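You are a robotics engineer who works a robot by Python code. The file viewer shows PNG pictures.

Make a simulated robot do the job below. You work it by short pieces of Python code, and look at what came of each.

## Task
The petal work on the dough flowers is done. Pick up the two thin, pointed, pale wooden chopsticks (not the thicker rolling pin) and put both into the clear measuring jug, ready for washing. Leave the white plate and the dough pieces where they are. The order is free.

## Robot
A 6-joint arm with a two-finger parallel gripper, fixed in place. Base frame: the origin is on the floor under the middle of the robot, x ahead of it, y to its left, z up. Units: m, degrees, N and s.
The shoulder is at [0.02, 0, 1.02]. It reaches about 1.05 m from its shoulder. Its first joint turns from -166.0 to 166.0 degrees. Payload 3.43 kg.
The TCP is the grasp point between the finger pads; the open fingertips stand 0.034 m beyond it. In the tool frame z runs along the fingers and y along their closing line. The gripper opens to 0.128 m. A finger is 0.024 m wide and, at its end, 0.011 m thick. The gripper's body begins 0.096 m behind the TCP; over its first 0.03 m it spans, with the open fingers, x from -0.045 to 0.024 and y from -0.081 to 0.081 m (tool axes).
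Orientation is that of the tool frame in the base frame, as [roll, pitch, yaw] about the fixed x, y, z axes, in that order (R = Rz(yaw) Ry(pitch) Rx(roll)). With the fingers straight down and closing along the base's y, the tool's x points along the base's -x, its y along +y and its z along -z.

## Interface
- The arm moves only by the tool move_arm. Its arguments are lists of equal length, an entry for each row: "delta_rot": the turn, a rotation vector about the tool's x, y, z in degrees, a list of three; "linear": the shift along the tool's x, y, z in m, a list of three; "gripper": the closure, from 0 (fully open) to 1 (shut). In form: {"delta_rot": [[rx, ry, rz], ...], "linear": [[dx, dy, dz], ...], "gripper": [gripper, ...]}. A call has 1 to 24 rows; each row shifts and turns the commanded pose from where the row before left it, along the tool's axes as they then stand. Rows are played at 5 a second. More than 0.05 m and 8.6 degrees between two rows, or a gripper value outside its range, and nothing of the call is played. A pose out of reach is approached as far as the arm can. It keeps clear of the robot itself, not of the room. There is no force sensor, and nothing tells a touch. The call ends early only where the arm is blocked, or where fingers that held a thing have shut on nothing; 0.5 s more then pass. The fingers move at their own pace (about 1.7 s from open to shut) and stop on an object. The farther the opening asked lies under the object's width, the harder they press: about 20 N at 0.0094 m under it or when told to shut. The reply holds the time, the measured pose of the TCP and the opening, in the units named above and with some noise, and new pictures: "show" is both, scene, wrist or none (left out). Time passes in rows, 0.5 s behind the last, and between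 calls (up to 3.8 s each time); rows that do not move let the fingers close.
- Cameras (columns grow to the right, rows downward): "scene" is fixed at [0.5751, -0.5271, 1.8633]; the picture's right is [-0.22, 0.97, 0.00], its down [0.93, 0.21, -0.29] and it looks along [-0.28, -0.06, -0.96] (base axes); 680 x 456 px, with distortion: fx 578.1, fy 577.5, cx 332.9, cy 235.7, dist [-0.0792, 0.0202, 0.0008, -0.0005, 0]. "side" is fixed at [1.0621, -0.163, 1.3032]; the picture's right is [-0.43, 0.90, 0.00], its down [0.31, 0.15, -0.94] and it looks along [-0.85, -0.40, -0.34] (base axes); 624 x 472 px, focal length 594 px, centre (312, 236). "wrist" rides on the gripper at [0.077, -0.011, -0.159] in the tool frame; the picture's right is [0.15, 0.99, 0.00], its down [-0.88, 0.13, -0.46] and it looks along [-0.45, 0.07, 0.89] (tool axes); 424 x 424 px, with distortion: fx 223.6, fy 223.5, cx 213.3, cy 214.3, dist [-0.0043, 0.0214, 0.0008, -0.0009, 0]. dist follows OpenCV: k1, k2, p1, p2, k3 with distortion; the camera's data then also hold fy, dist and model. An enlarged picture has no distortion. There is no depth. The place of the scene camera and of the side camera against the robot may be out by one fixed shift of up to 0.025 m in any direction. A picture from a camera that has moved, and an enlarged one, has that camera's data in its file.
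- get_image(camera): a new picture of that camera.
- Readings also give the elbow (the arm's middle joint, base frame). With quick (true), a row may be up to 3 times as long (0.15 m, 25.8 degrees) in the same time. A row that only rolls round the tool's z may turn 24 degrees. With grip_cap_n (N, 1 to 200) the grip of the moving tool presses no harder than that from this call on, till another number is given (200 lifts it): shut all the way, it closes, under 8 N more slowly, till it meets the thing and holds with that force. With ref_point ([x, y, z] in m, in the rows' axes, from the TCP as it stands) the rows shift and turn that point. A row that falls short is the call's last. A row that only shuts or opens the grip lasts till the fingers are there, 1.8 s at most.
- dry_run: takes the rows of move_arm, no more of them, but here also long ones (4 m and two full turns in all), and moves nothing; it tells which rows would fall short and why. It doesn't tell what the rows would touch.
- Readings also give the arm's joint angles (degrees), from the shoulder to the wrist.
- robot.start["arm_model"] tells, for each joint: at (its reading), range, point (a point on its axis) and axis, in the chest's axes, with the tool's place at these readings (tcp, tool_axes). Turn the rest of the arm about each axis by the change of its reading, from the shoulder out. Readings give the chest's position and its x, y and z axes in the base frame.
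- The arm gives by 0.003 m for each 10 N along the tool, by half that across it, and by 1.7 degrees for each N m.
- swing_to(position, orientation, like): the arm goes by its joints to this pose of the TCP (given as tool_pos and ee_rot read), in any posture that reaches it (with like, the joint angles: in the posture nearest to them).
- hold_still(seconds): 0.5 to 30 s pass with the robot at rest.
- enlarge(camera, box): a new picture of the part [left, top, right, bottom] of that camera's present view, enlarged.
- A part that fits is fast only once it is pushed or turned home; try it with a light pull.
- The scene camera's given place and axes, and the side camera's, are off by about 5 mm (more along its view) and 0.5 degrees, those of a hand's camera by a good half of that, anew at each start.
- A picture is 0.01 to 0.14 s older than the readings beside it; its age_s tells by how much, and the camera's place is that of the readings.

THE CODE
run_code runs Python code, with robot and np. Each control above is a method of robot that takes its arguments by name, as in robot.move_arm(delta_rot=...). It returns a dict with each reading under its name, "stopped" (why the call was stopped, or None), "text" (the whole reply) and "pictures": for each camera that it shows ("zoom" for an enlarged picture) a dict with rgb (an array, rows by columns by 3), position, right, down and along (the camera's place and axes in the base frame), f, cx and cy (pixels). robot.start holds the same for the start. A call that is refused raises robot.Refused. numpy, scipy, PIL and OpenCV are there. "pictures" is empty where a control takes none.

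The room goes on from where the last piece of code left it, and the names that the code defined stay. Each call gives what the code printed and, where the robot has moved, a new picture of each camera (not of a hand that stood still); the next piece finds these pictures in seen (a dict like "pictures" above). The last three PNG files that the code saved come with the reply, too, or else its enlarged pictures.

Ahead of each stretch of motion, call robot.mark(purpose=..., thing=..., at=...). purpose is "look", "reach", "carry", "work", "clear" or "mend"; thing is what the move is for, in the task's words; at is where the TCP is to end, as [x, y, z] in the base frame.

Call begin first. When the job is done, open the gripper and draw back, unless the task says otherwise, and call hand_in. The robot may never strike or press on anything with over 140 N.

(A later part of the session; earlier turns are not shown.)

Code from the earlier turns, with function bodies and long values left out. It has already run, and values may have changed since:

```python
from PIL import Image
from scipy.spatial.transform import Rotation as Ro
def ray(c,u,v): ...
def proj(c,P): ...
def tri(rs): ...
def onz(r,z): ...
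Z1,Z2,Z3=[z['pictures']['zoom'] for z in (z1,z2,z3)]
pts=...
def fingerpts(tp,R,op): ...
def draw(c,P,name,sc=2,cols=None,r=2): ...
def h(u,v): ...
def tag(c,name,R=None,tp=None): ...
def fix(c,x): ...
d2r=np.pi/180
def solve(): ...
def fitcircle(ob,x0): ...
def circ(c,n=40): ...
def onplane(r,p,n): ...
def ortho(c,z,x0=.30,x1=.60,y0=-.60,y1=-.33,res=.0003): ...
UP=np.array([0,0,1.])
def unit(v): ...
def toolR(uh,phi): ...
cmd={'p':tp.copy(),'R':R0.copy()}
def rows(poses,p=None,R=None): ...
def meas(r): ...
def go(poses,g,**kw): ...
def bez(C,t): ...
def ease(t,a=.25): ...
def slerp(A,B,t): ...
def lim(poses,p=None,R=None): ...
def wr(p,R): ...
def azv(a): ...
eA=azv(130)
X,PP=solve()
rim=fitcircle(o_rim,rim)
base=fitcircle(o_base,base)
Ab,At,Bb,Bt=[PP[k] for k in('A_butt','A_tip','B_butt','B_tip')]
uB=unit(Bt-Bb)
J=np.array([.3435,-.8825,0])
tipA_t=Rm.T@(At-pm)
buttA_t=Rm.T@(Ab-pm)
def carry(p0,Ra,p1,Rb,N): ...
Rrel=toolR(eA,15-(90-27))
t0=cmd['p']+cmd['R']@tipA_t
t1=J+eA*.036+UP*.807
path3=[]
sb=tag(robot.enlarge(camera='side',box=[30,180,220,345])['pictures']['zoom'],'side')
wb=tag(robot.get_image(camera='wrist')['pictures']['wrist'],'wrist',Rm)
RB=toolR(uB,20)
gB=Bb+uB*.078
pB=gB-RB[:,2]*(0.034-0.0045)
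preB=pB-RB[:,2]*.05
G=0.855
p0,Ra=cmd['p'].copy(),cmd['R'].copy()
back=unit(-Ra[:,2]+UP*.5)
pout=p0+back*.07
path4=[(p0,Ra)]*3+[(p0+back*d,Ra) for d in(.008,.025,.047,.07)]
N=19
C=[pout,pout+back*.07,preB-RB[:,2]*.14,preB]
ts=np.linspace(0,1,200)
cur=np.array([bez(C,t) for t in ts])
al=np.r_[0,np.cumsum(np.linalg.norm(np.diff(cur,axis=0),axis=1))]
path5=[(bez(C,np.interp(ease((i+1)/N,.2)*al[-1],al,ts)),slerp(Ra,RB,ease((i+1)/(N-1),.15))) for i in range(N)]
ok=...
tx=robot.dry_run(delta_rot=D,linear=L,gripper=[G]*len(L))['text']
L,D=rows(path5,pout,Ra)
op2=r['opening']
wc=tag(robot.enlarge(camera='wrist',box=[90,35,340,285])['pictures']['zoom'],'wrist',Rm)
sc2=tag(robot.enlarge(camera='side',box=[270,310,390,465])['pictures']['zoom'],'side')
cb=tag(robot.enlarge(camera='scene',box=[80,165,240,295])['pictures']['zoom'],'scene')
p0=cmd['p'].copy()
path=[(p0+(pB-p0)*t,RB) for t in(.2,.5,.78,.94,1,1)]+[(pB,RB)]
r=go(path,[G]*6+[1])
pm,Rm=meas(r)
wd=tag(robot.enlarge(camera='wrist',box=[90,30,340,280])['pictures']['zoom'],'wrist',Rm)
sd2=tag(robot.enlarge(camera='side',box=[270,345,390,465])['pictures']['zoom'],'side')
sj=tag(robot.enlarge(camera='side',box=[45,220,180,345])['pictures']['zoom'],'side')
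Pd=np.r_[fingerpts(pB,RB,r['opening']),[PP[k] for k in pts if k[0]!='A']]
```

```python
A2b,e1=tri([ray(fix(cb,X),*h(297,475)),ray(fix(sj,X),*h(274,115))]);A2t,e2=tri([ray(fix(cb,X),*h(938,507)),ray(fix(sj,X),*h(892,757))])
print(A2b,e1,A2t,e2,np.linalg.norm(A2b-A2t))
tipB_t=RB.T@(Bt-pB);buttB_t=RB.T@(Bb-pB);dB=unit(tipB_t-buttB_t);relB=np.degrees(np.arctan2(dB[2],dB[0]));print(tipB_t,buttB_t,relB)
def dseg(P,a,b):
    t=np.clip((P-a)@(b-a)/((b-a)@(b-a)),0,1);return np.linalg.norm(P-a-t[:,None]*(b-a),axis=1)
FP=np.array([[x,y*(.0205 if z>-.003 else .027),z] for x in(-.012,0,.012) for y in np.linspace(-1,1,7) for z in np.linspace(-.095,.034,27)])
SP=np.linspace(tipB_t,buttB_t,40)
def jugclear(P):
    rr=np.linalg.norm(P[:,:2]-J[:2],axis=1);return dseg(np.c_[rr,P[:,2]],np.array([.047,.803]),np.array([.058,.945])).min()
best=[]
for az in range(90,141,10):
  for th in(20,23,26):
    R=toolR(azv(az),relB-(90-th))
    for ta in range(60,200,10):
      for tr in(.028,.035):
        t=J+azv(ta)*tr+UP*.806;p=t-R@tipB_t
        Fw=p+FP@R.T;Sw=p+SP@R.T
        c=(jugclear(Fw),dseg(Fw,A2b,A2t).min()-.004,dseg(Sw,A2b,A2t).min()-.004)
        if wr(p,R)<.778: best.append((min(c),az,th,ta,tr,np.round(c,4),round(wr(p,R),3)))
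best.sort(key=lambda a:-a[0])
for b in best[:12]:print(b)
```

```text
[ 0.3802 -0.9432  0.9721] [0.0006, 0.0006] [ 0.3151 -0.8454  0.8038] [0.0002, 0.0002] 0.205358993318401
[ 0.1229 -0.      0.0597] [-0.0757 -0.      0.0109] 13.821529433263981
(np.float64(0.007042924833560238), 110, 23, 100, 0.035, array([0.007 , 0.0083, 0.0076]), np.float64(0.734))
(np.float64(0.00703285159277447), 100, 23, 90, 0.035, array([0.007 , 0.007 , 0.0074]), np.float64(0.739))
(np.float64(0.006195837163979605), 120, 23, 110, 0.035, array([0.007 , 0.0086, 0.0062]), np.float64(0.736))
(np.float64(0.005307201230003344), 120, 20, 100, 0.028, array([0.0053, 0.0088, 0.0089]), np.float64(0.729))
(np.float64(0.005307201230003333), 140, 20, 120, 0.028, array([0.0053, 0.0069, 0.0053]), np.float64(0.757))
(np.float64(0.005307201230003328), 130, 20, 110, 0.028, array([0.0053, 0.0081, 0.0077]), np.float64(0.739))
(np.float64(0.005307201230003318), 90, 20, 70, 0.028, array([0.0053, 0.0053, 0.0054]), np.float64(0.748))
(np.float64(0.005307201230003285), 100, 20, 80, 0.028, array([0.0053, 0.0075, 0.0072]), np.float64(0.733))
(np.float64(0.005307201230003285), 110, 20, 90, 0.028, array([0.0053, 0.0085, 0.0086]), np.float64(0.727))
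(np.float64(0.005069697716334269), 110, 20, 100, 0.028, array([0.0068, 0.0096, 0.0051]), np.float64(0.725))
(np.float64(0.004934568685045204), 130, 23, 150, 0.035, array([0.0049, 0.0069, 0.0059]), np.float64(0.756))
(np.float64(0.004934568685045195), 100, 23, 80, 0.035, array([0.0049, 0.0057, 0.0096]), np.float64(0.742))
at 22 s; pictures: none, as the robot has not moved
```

```python
best=[]
for az in range(50,141,10):
  for th in(22,25,28,31):
   for spin in(-20,-10,0,10,20):
    R=toolR(azv(az),relB-(90-th))@Ro.from_rotvec(dB*spin*d2r).as_matrix()
    for ta in range(az-30,az+41,5):
      for tr in(.026,.032,.037):
        t=J+azv(ta)*tr+UP*.809;p=t-R@tipB_t
        if wr(p,R)>.785: continue
        Fw=p+FP@R.T;Sw=p+SP@R.T
        c=(jugclear(Fw),dseg(Fw,A2b,A2t).min()-.004,dseg(Sw,A2b,A2t).min()-.003)
        best.append((round(float(min(c)),4),az,th,spin,ta,tr,np.round(c,4),round(float(wr(p,R)),3)))
best.sort(key=lambda a:-a[0])
for b in best[:12]:print(b)
print()
for b in [b for b in best if b[3]==0][:10]:print(b)
```

```text
(0.0088, 80, 22, -20, 60, 0.037, array([0.0088, 0.0088, 0.0108]), 0.73)
(0.0088, 80, 22, -10, 65, 0.037, array([0.0088, 0.0088, 0.0111]), 0.745)
(0.0088, 90, 22, -20, 70, 0.037, array([0.0088, 0.0097, 0.0128]), 0.728)
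(0.0088, 90, 22, -10, 75, 0.037, array([0.0088, 0.0111, 0.0125]), 0.732)
(0.0088, 100, 22, -20, 80, 0.037, array([0.0088, 0.0097, 0.0146]), 0.733)
(0.0088, 100, 22, -10, 85, 0.037, array([0.0088, 0.0122, 0.0135]), 0.728)
(0.0088, 110, 22, -20, 90, 0.037, array([0.0088, 0.0089, 0.0155]), 0.747)
(0.0088, 110, 22, -10, 95, 0.032, array([0.012 , 0.0088, 0.0099]), 0.737)
(0.0088, 110, 22, -10, 95, 0.037, array([0.0088, 0.0124, 0.0134]), 0.732)
(0.0088, 120, 22, -10, 105, 0.037, array([0.0088, 0.0116, 0.0111]), 0.744)
(0.0088, 140, 22, 20, 160, 0.037, array([0.0088, 0.0098, 0.0098]), 0.73)
(0.0087, 130, 22, 20, 150, 0.037, array([0.0088, 0.0092, 0.0087]), 0.728)

(0.0085, 90, 22, 0, 90, 0.037, array([0.0085, 0.0109, 0.0098]), 0.743)
(0.0085, 100, 22, 0, 100, 0.037, array([0.0085, 0.0132, 0.0085]), 0.731)
(0.0085, 110, 22, 0, 95, 0.032, array([0.0085, 0.0096, 0.0099]), 0.732)
(0.0085, 120, 22, 0, 105, 0.032, array([0.0085, 0.0099, 0.0091]), 0.735)
(0.0083, 80, 22, 0, 80, 0.037, array([0.0085, 0.0083, 0.0104]), 0.763)
(0.0082, 100, 22, 0, 85, 0.032, array([0.0085, 0.0082, 0.0091]), 0.738)
(0.0079, 100, 22, 0, 90, 0.032, array([0.0094, 0.0085, 0.0079]), 0.737)
(0.0079, 110, 22, 0, 100, 0.032, array([0.0094, 0.0099, 0.0079]), 0.732)
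(0.0078, 110, 22, 0, 90, 0.032, array([0.0078, 0.0088, 0.0117]), 0.733)
(0.0078, 120, 22, 0, 100, 0.032, array([0.0078, 0.0093, 0.0116]), 0.735)
at 22 s; pictures: none, as the robot has not moved
```

```python
sp=Ro.from_rotvec(dB*-6*d2r).as_matrix()
RrelB=toolR(azv(104),relB-(90-22.5))@sp;RinB=toolR(azv(104),relB-(90-18))@sp
trel=J+azv(93)*.035+UP*.807;tin=J+azv(90)*.024+UP*.972
pinB=tin-RinB@tipB_t;prelB=trel-RrelB@tipB_t
path6=carry(cmd['p'],RB,pinB,RinB,22);lim(path6)
def insert(t0,Ra,N=9):
    out=[]
    for i in range(N):
        s=1-(1-ease((i+1)/N,.3))**1.25;R=slerp(Ra,RrelB,s);out.append((t0+(trel-t0)*s-R@tipB_t,R))
    return out
def clr(p,R):
    Fw=p+FP@R.T;Sw=p+SP@R.T
    return np.array([jugclear(Fw),jugclear(Sw),dseg(Fw,A2b,A2t).min()-.004,dseg(Sw,A2b,A2t).min()-.003,wr(p,R)])
for p,R in path6[:8]: print(p,p+R@tipB_t)
c6=np.array([clr(*a) for a in path6]);print(c6.min(0),c6.max(0)[-1])
c7=np.array([clr(*a) for a in insert(tin,RinB)]);print(c7)
L,D=rows(path6+[(prelB,RrelB)]);tx=robot.dry_run(delta_rot=D,linear=L,gripper=[1]*len(L))['text'];print(tx)
assert 'every row is in reach' in tx and c6[:,:4].min()>.02 and c7[:,:4].min()>.007
robot.mark(purpose='carry',thing='second chopstick to the measuring jug',at=prelB.tolist())
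r=go(path6,1)
pm,Rm=meas(r)
sb=tag(robot.enlarge(camera='side',box=[20,70,260,345])['pictures']['zoom'],'side')
cb2=tag(robot.enlarge(camera='scene',box=[20,130,260,300])['pictures']['zoom'],'scene')
Pd=np.r_[[pinB+RinB@tipB_t,pinB+RinB@buttB_t,A2b,A2t],circ(rim,20),circ(base,20)]
draw(fix(sb,X),Pd,'a.png');draw(fix(cb2,X),Pd,'b.png')
```

```text
22 rows; max 0.041267789698324425 7.49499176996891
[ 0.4539 -0.4529  0.8489] [ 0.3233 -0.4906  0.8348]
[ 0.4538 -0.4533  0.8575] [ 0.3232 -0.491   0.8434]
[ 0.4533 -0.455   0.8719] [ 0.3227 -0.4921  0.8572]
[ 0.4521 -0.4596  0.8921] [ 0.3209 -0.4924  0.8731]
[ 0.4497 -0.469   0.9177] [ 0.3181 -0.4938  0.8905]
[ 0.4455 -0.4851  0.9474] [ 0.3151 -0.5002  0.9094]
[ 0.4398 -0.5066  0.9764] [ 0.3125 -0.5127  0.9273]
[ 0.433  -0.5327  1.0035] [ 0.3104 -0.5305  0.9433]
[0.1386 0.0371 0.1174 0.0732 0.6689] 0.7505684128390849
[[0.1326 0.0396 0.112  0.0702 0.7493]
 [0.115  0.0326 0.0967 0.0612 0.7459]
 [0.0875 0.0285 0.0748 0.0475 0.7412]
 [0.0601 0.0243 0.0571 0.0339 0.7373]
 [0.0382 0.0203 0.0415 0.0231 0.7345]
 [0.0277 0.0167 0.0273 0.0169 0.7327]
 [0.0168 0.0139 0.016  0.0125 0.7319]
 [0.0102 0.0126 0.0106 0.0102 0.7316]
 [0.0087 0.0123 0.0095 0.0097 0.7316]]
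every row is in reach
time_s: 26.6
tool_pos: [0.3436, -0.8718, 1.1082]
ee_rot: [176.9, 58.3, 107.1]
opening: 0.0049
joint angles: [69.8, 46.0, 0.0, 53.4, 1.6, 22.3, 0.1]
elbow: [0.1265, -0.2924, 1.2704]
joints allow a turn about the tool's z of: [170.0, -170.0]
chest position: [0.0009, -0.0003, 1.0186]
chest axes: [[1.0, 0.0, -0.0002], [0.0, 1.0, 0.0001], [0.0002, -0.0001, 1.0]]
stopped None err [-0.0004  0.0012  0.0003] [ 0.0916 -0.0658 -0.2051]
at 27 s; pictures: scene, wrist, side, a.png, b.png
```

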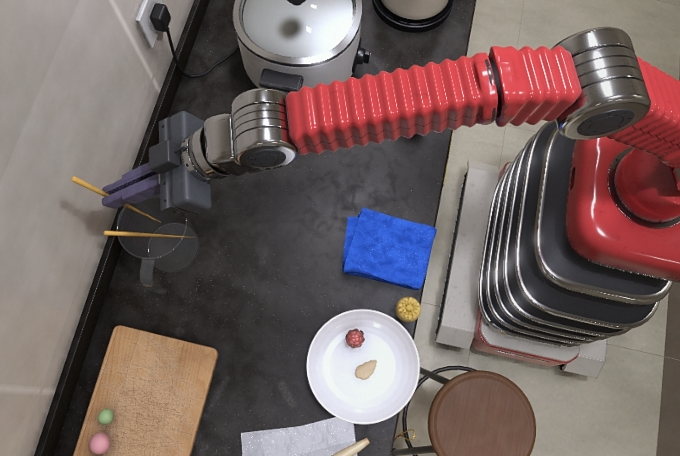

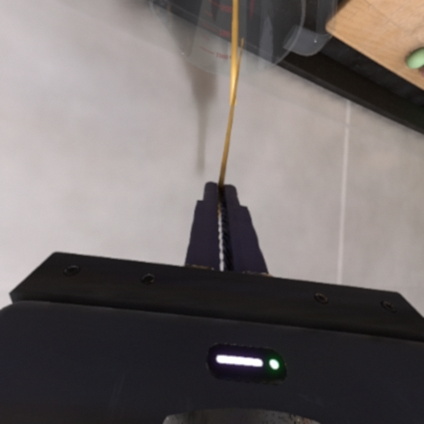

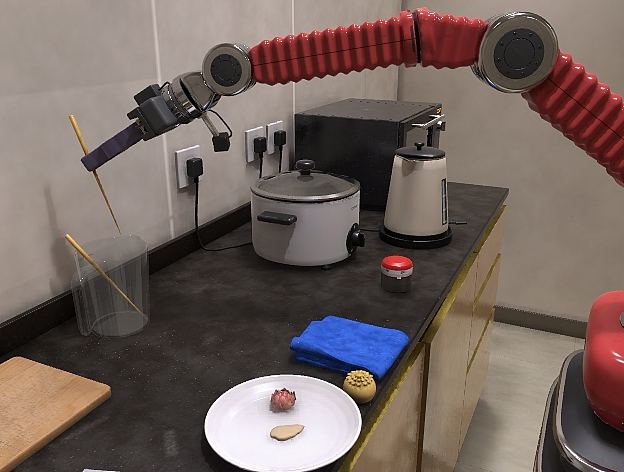

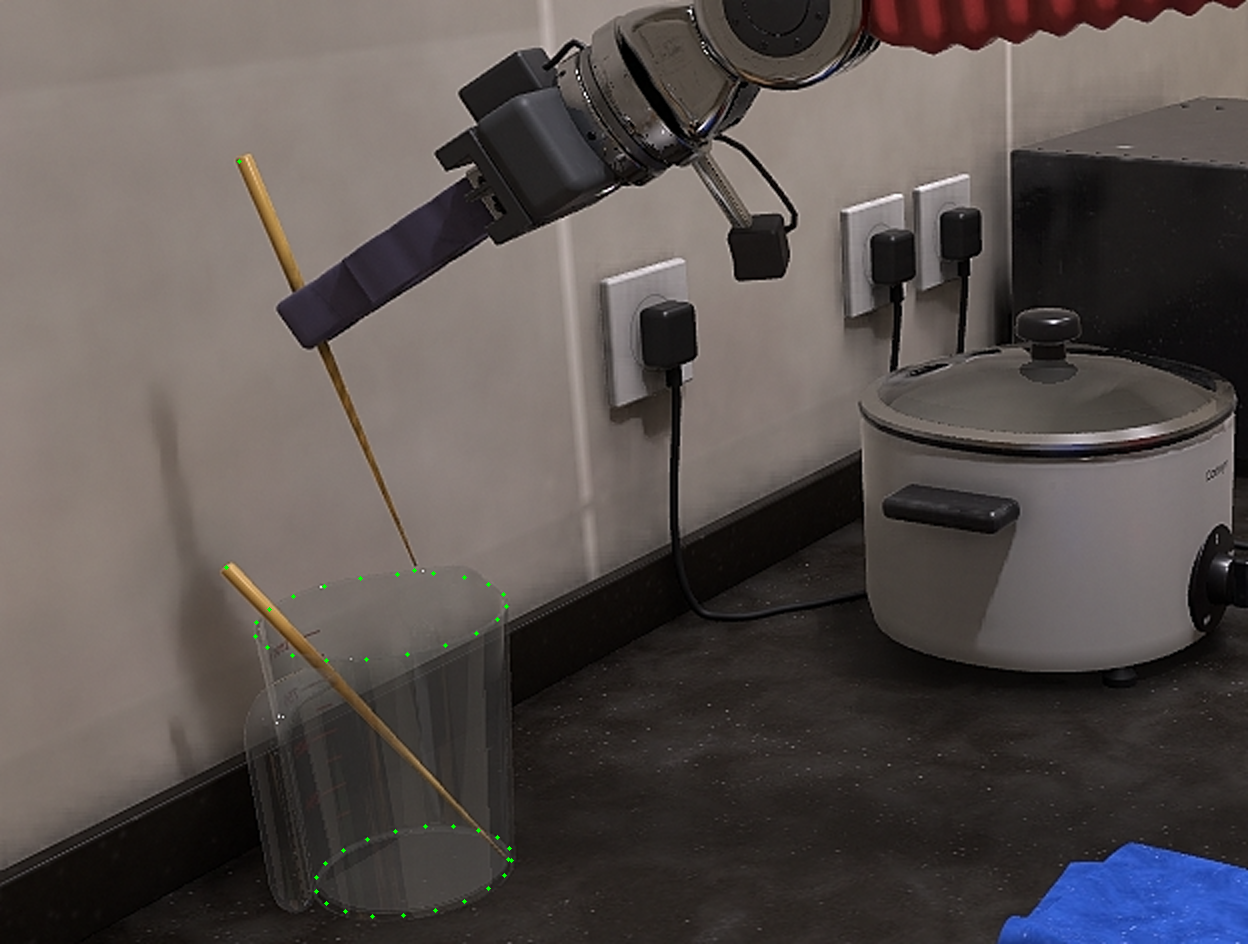

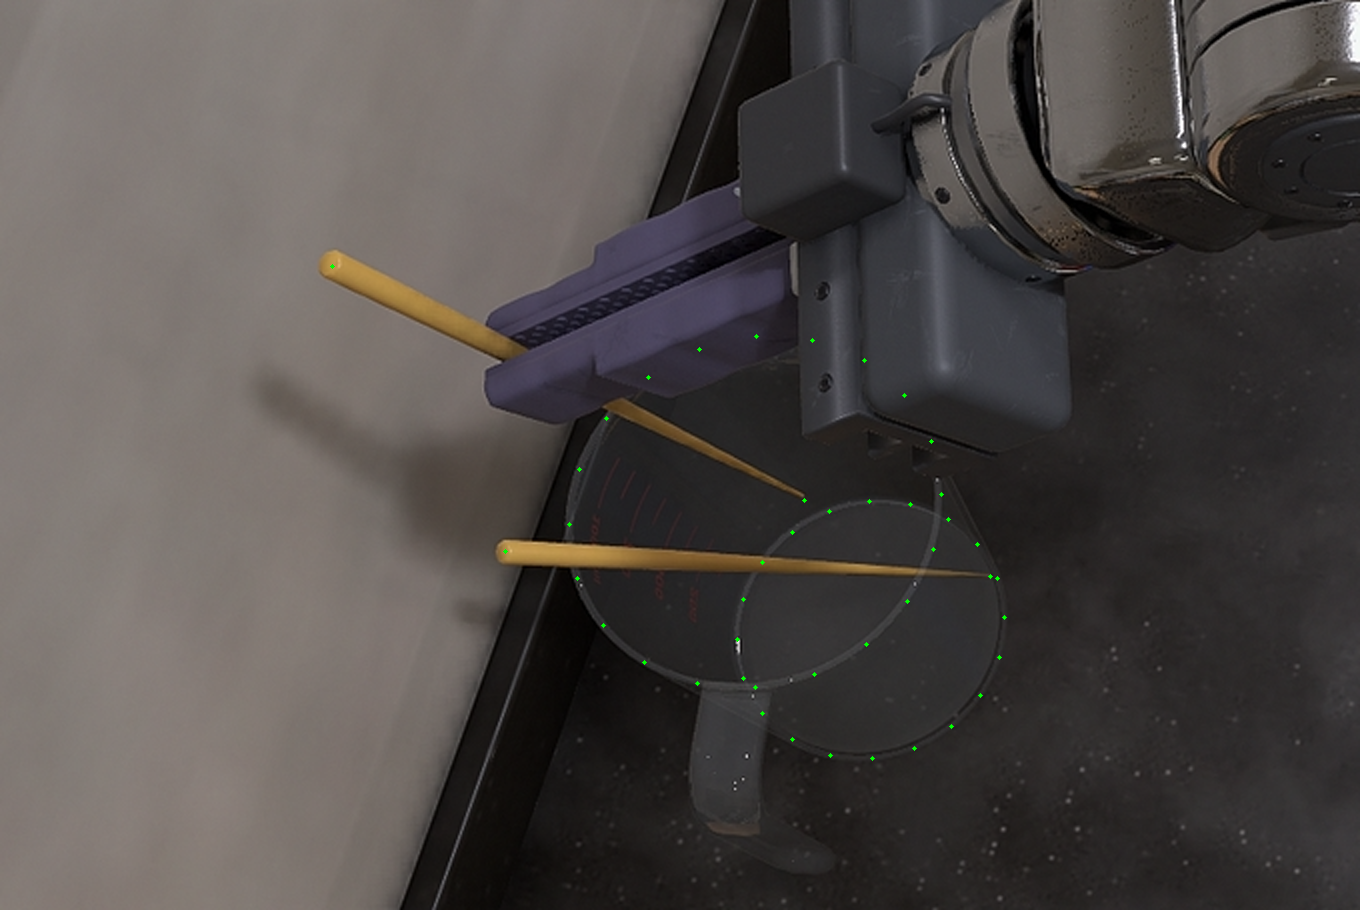

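```python
r=go(insert(tin,RinB),1)
sb=tag(robot.enlarge(camera='side',box=[30,180,220,345])['pictures']['zoom'],'side')
cb2=tag(robot.enlarge(camera='scene',box=[80,165,240,295])['pictures']['zoom'],'scene')
Pd=np.r_[[trel,A2b,A2t],circ(rim,20),circ(base,20)]
draw(fix(sb,X),Pd,'a.png');draw(fix(cb2,X),Pd,'b.png')
```

```text
time_s: 28.8
tool_pos: [0.3453, -0.8742, 0.9423]
ee_rot: [176.5, 53.7, 106.7]
opening: 0.0049
joint angles: [69.8, 54.2, 0.0, 60.1, 3.1, 11.9, -0.9]
elbow: [0.139, -0.3239, 1.222]
joints allow a turn about the tool's z of: [170.0, -170.0]
chest position: [0.0009, -0.0003, 1.0186]
chest axes: [[1.0, 0.0, -0.0002], [0.0, 1.0, 0.0], [0.0002, 0.0, 1.0]]
stopped None err [ 0.0005 -0.0019  0.001 ] [ 0.1504  0.0376 -0.1642]
at 29 s; pictures: scene, wrist, side, a.png, b.png
```

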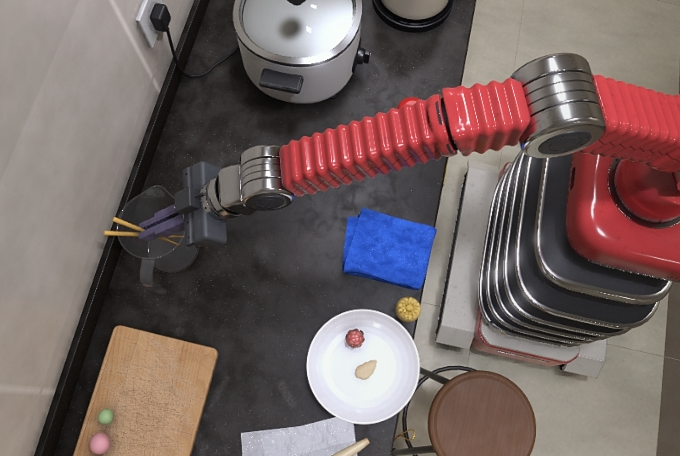

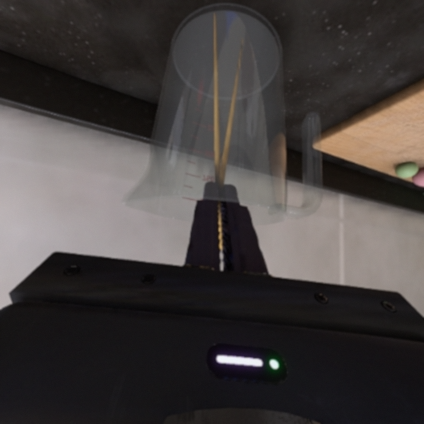

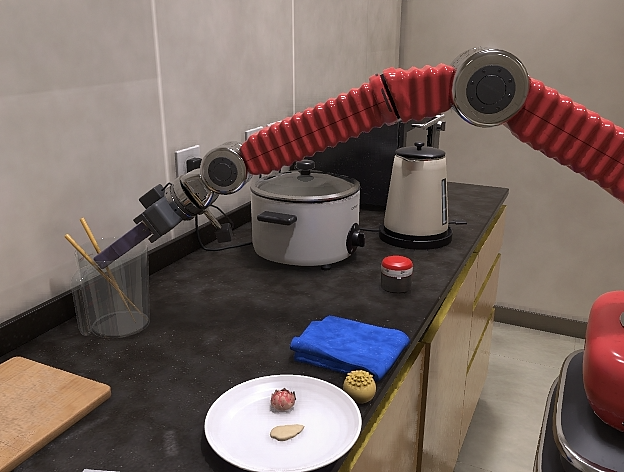

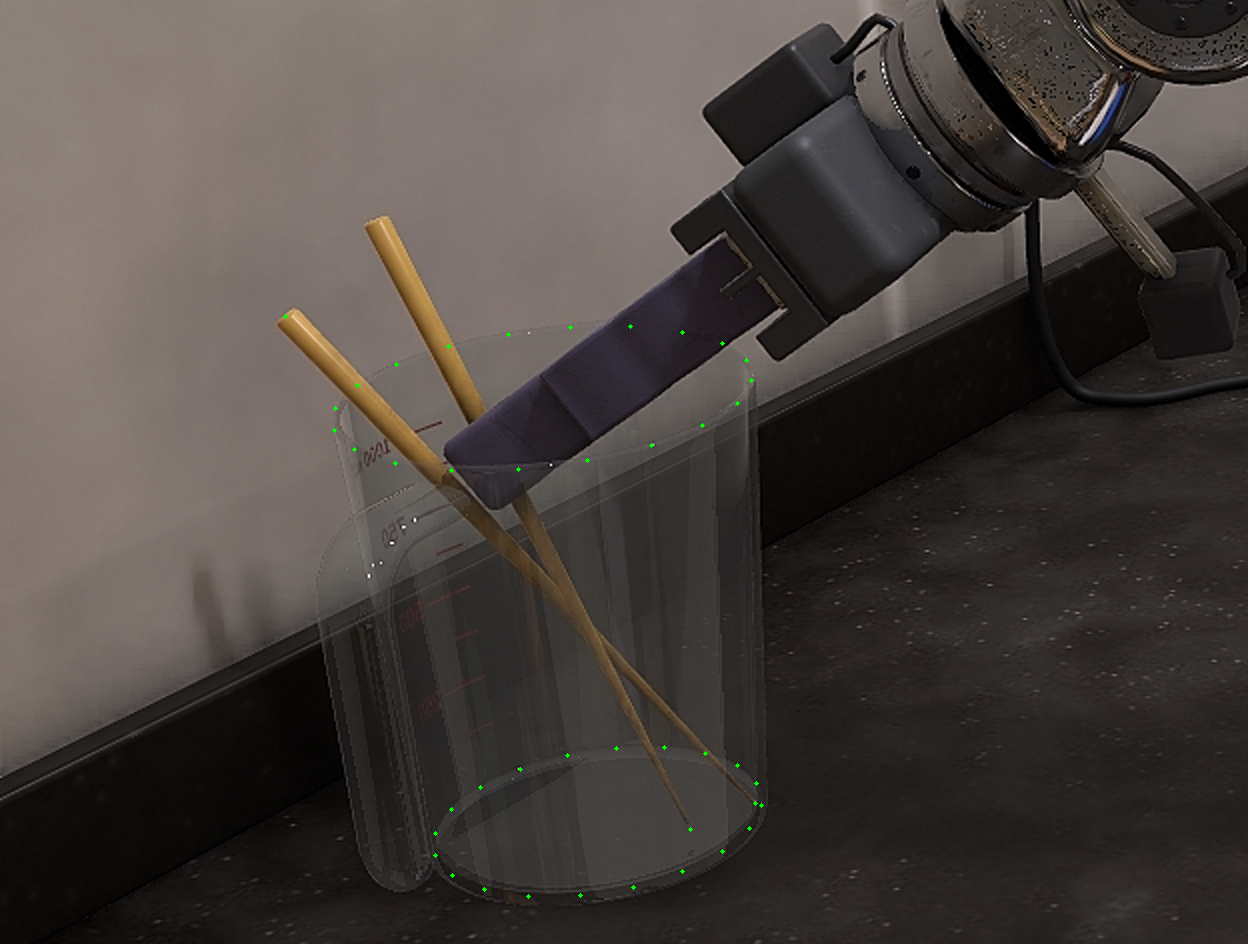

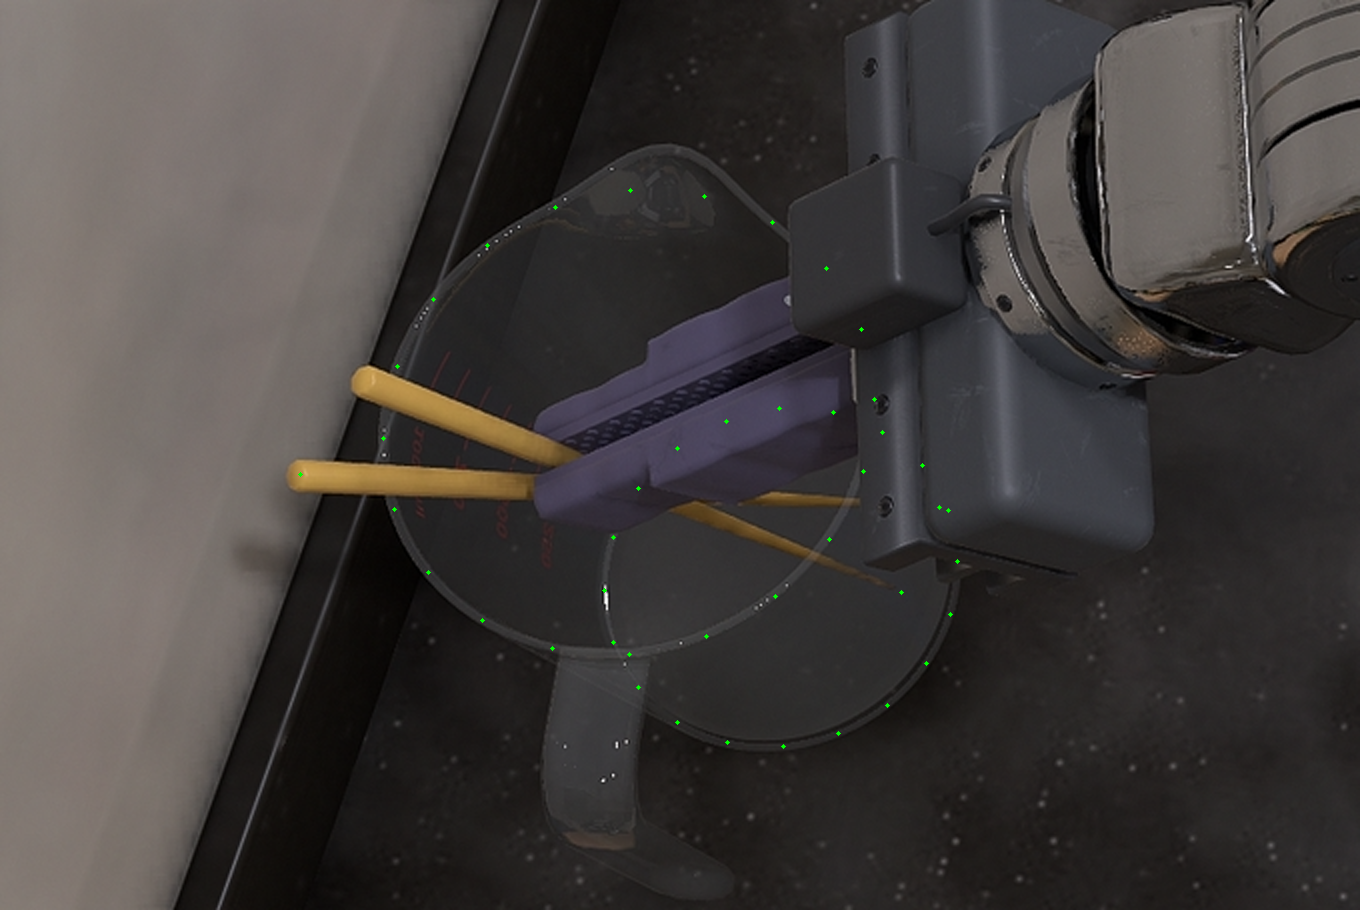

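```python
p0,Ra=cmd['p'].copy(),cmd['R'].copy()
back=unit(-Ra[:,2]+UP*.6)
pend=p0+azv(107)*.15+UP*.15;Rend=toolR(azv(107),-35)
N=10
out=[(bez([p0,p0+back*.11,pend],ease((i+1)/N)),slerp(Ra,Rend,ease((i+1)/N))) for i in range(N)]
g=[G]*3+[G if (p+R@np.array([.012,0,.034]))[2]<.985 else 0 for p,R in out]
path8=[(p0,Ra)]*3+out+[(pend,Rend)]*3;g+=[0]*3
lim(path8);c=np.array([clr(*a) for a in out]);print(c[:,[0,2,4]],g)
L,D=rows(path8);tx=robot.dry_run(delta_rot=D,linear=L,gripper=g)['text'];print(tx)
assert 'every row is in reach' in tx and c[:,[0,2]].min()>.008
robot.mark(purpose='clear',thing='second chopstick in the measuring jug',at=pend.tolist())
r=go(path8,g)
sb=tag(robot.enlarge(camera='side',box=[30,200,200,345])['pictures']['zoom'],'side')
cb2=tag(robot.enlarge(camera='scene',box=[80,165,240,295])['pictures']['zoom'],'scene')
ce=tag(robot.enlarge(camera='scene',box=[295,265,445,430])['pictures']['zoom'],'scene')
Pd=np.r_[circ(rim,20),circ(base,20)]
draw(fix(sb,X),Pd,'a.png');draw(fix(cb2,X),Pd,'b.png');Image.fromarray(np.hstack([Z1['rgb'],ce['rgb']])).save('c.png')
```

```text
16 rows; max 0.02857195469793961 2.5395184563921336
[[0.0106 0.0148 0.7302]
 [0.0154 0.031  0.7264]
 [0.0233 0.0567 0.7209]
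 [0.029  0.0839 0.7158]
 [0.0466 0.1112 0.7111]
 [0.0705 0.1388 0.7067]
 [0.0966 0.1666 0.7025]
 [0.1223 0.1933 0.6986]
 [0.1387 0.2102 0.696 ]
 [0.144  0.2159 0.6952]] [0.855, 0.855, 0.855, 0.855, 0.855, 0.855, 0.855, 0, 0, 0, 0, 0, 0, 0, 0, 0]
every row is in reach
time_s: 32.8
tool_pos: [0.3026, -0.731, 1.0945]
ee_rot: [-179.9, 35.1, 106.9]
opening: 0.1279
joint angles: [68.0, 30.7, 0.0, 71.0, -4.3, 43.5, 7.4]
elbow: [0.1107, -0.2189, 1.3438]
joints allow a turn about the tool's z of: [160.0, -180.0]
chest position: [0.0009, -0.0003, 1.0186]
chest axes: [[1.0, 0.0, -0.0002], [0.0, 1.0, 0.0], [0.0002, 0.0, 1.0]]
stopped None err [ 0.0017 -0.0021  0.0032] [ 0.1574 -0.0999  0.082 ]
at 33 s; pictures: scene, wrist, side, a.png, b.png, c.png
```

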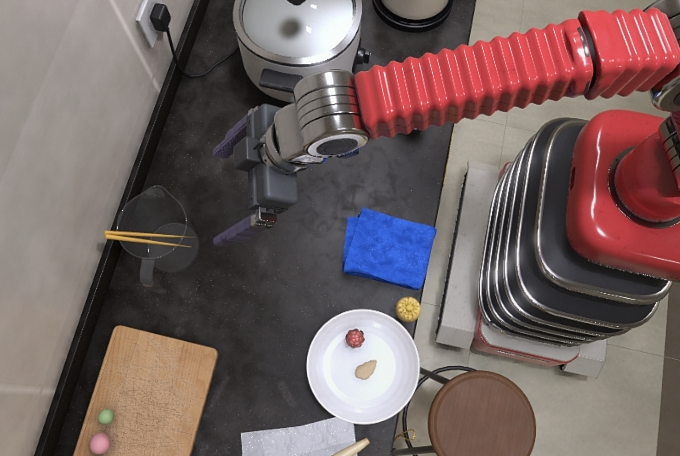

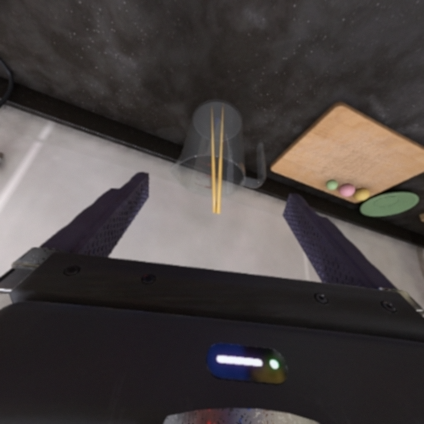

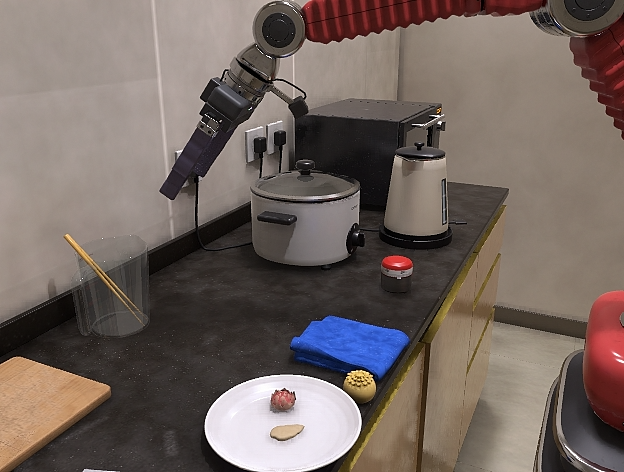

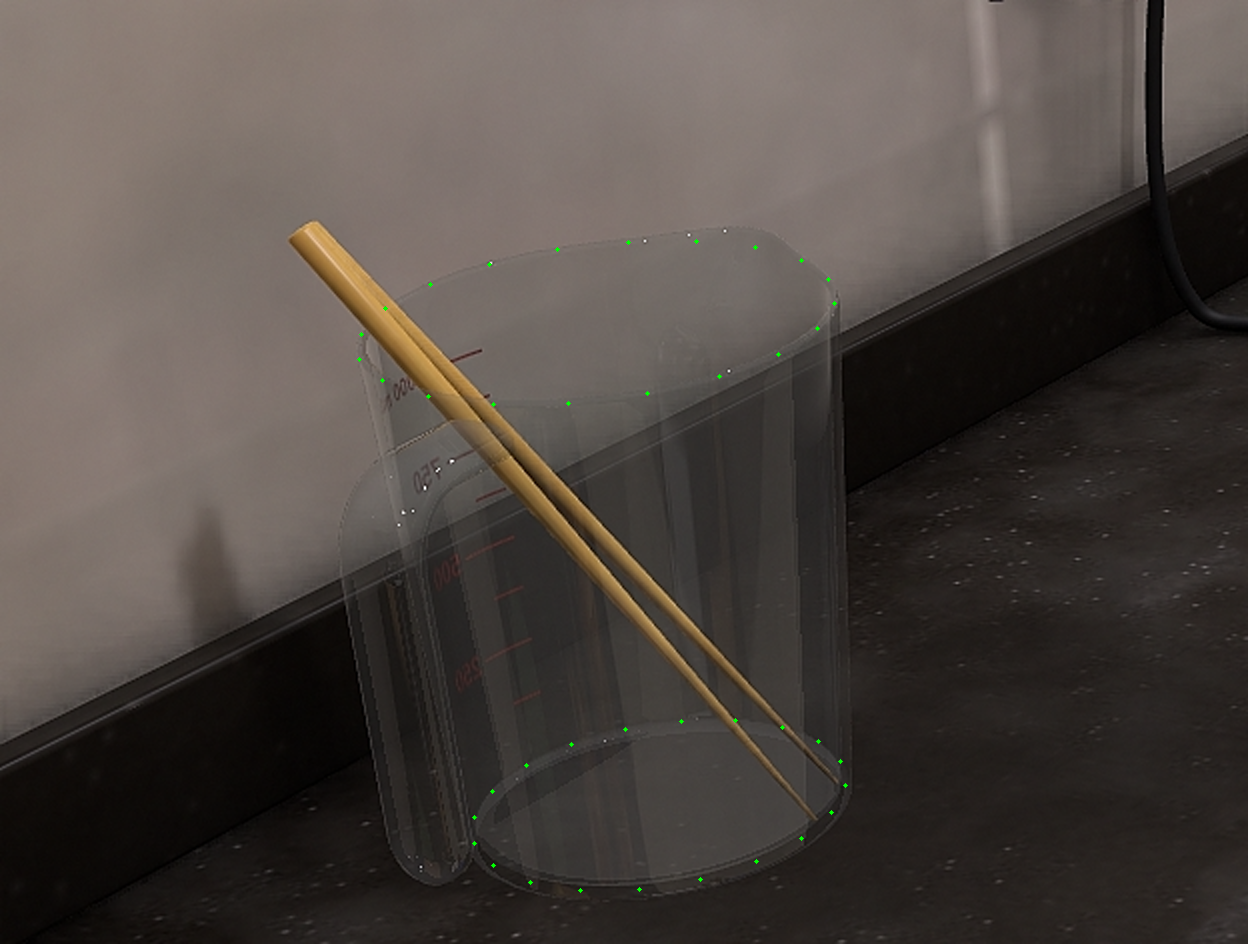

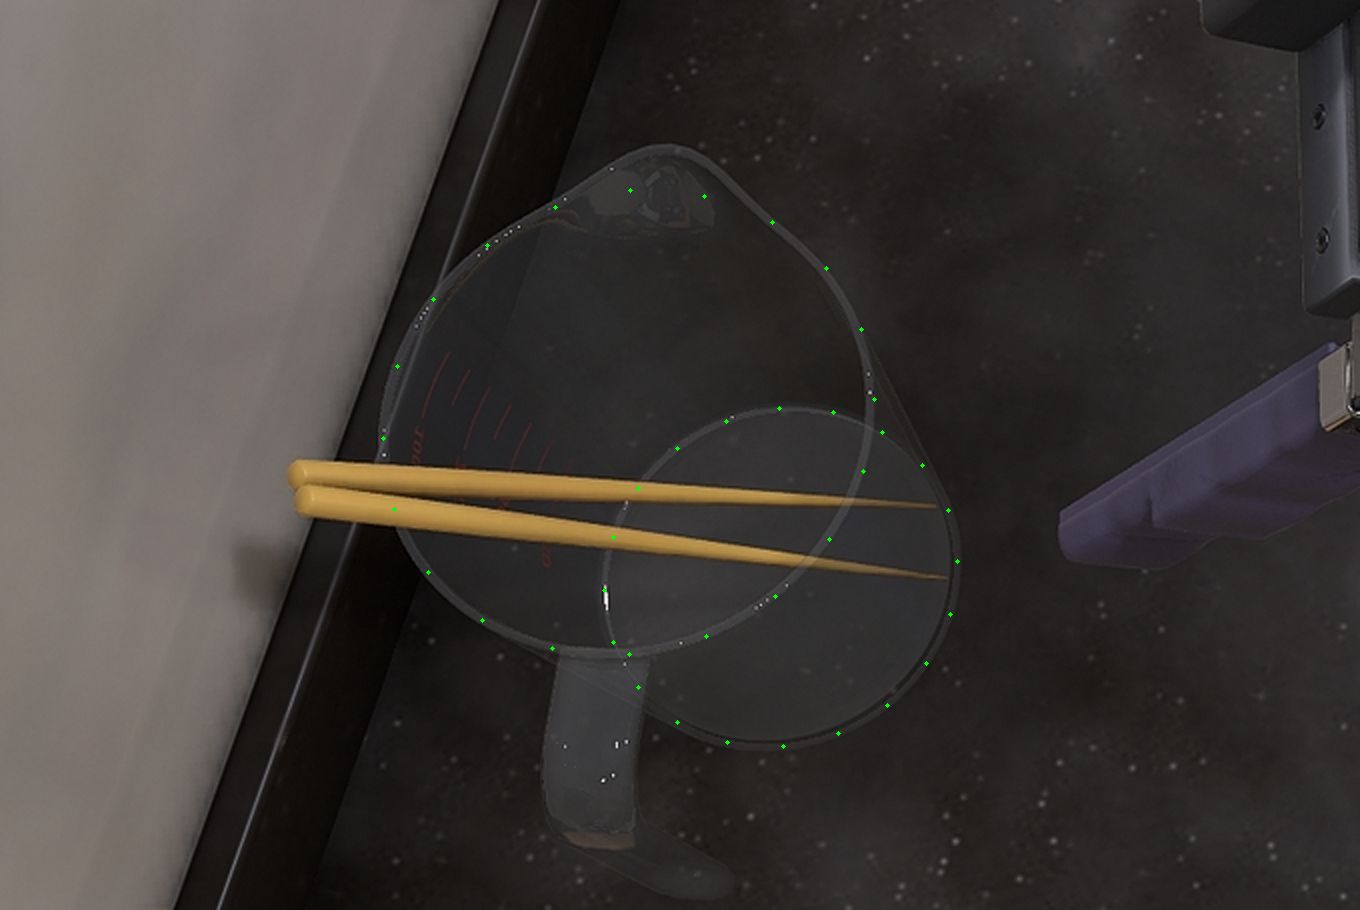

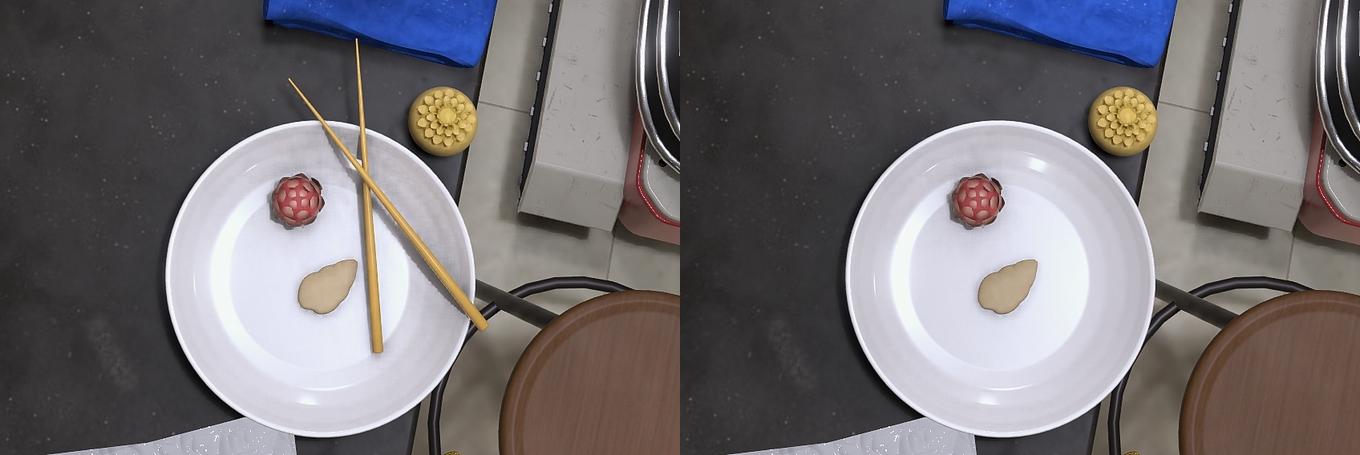

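Request:
hand_in()

```text
Handed in.
```

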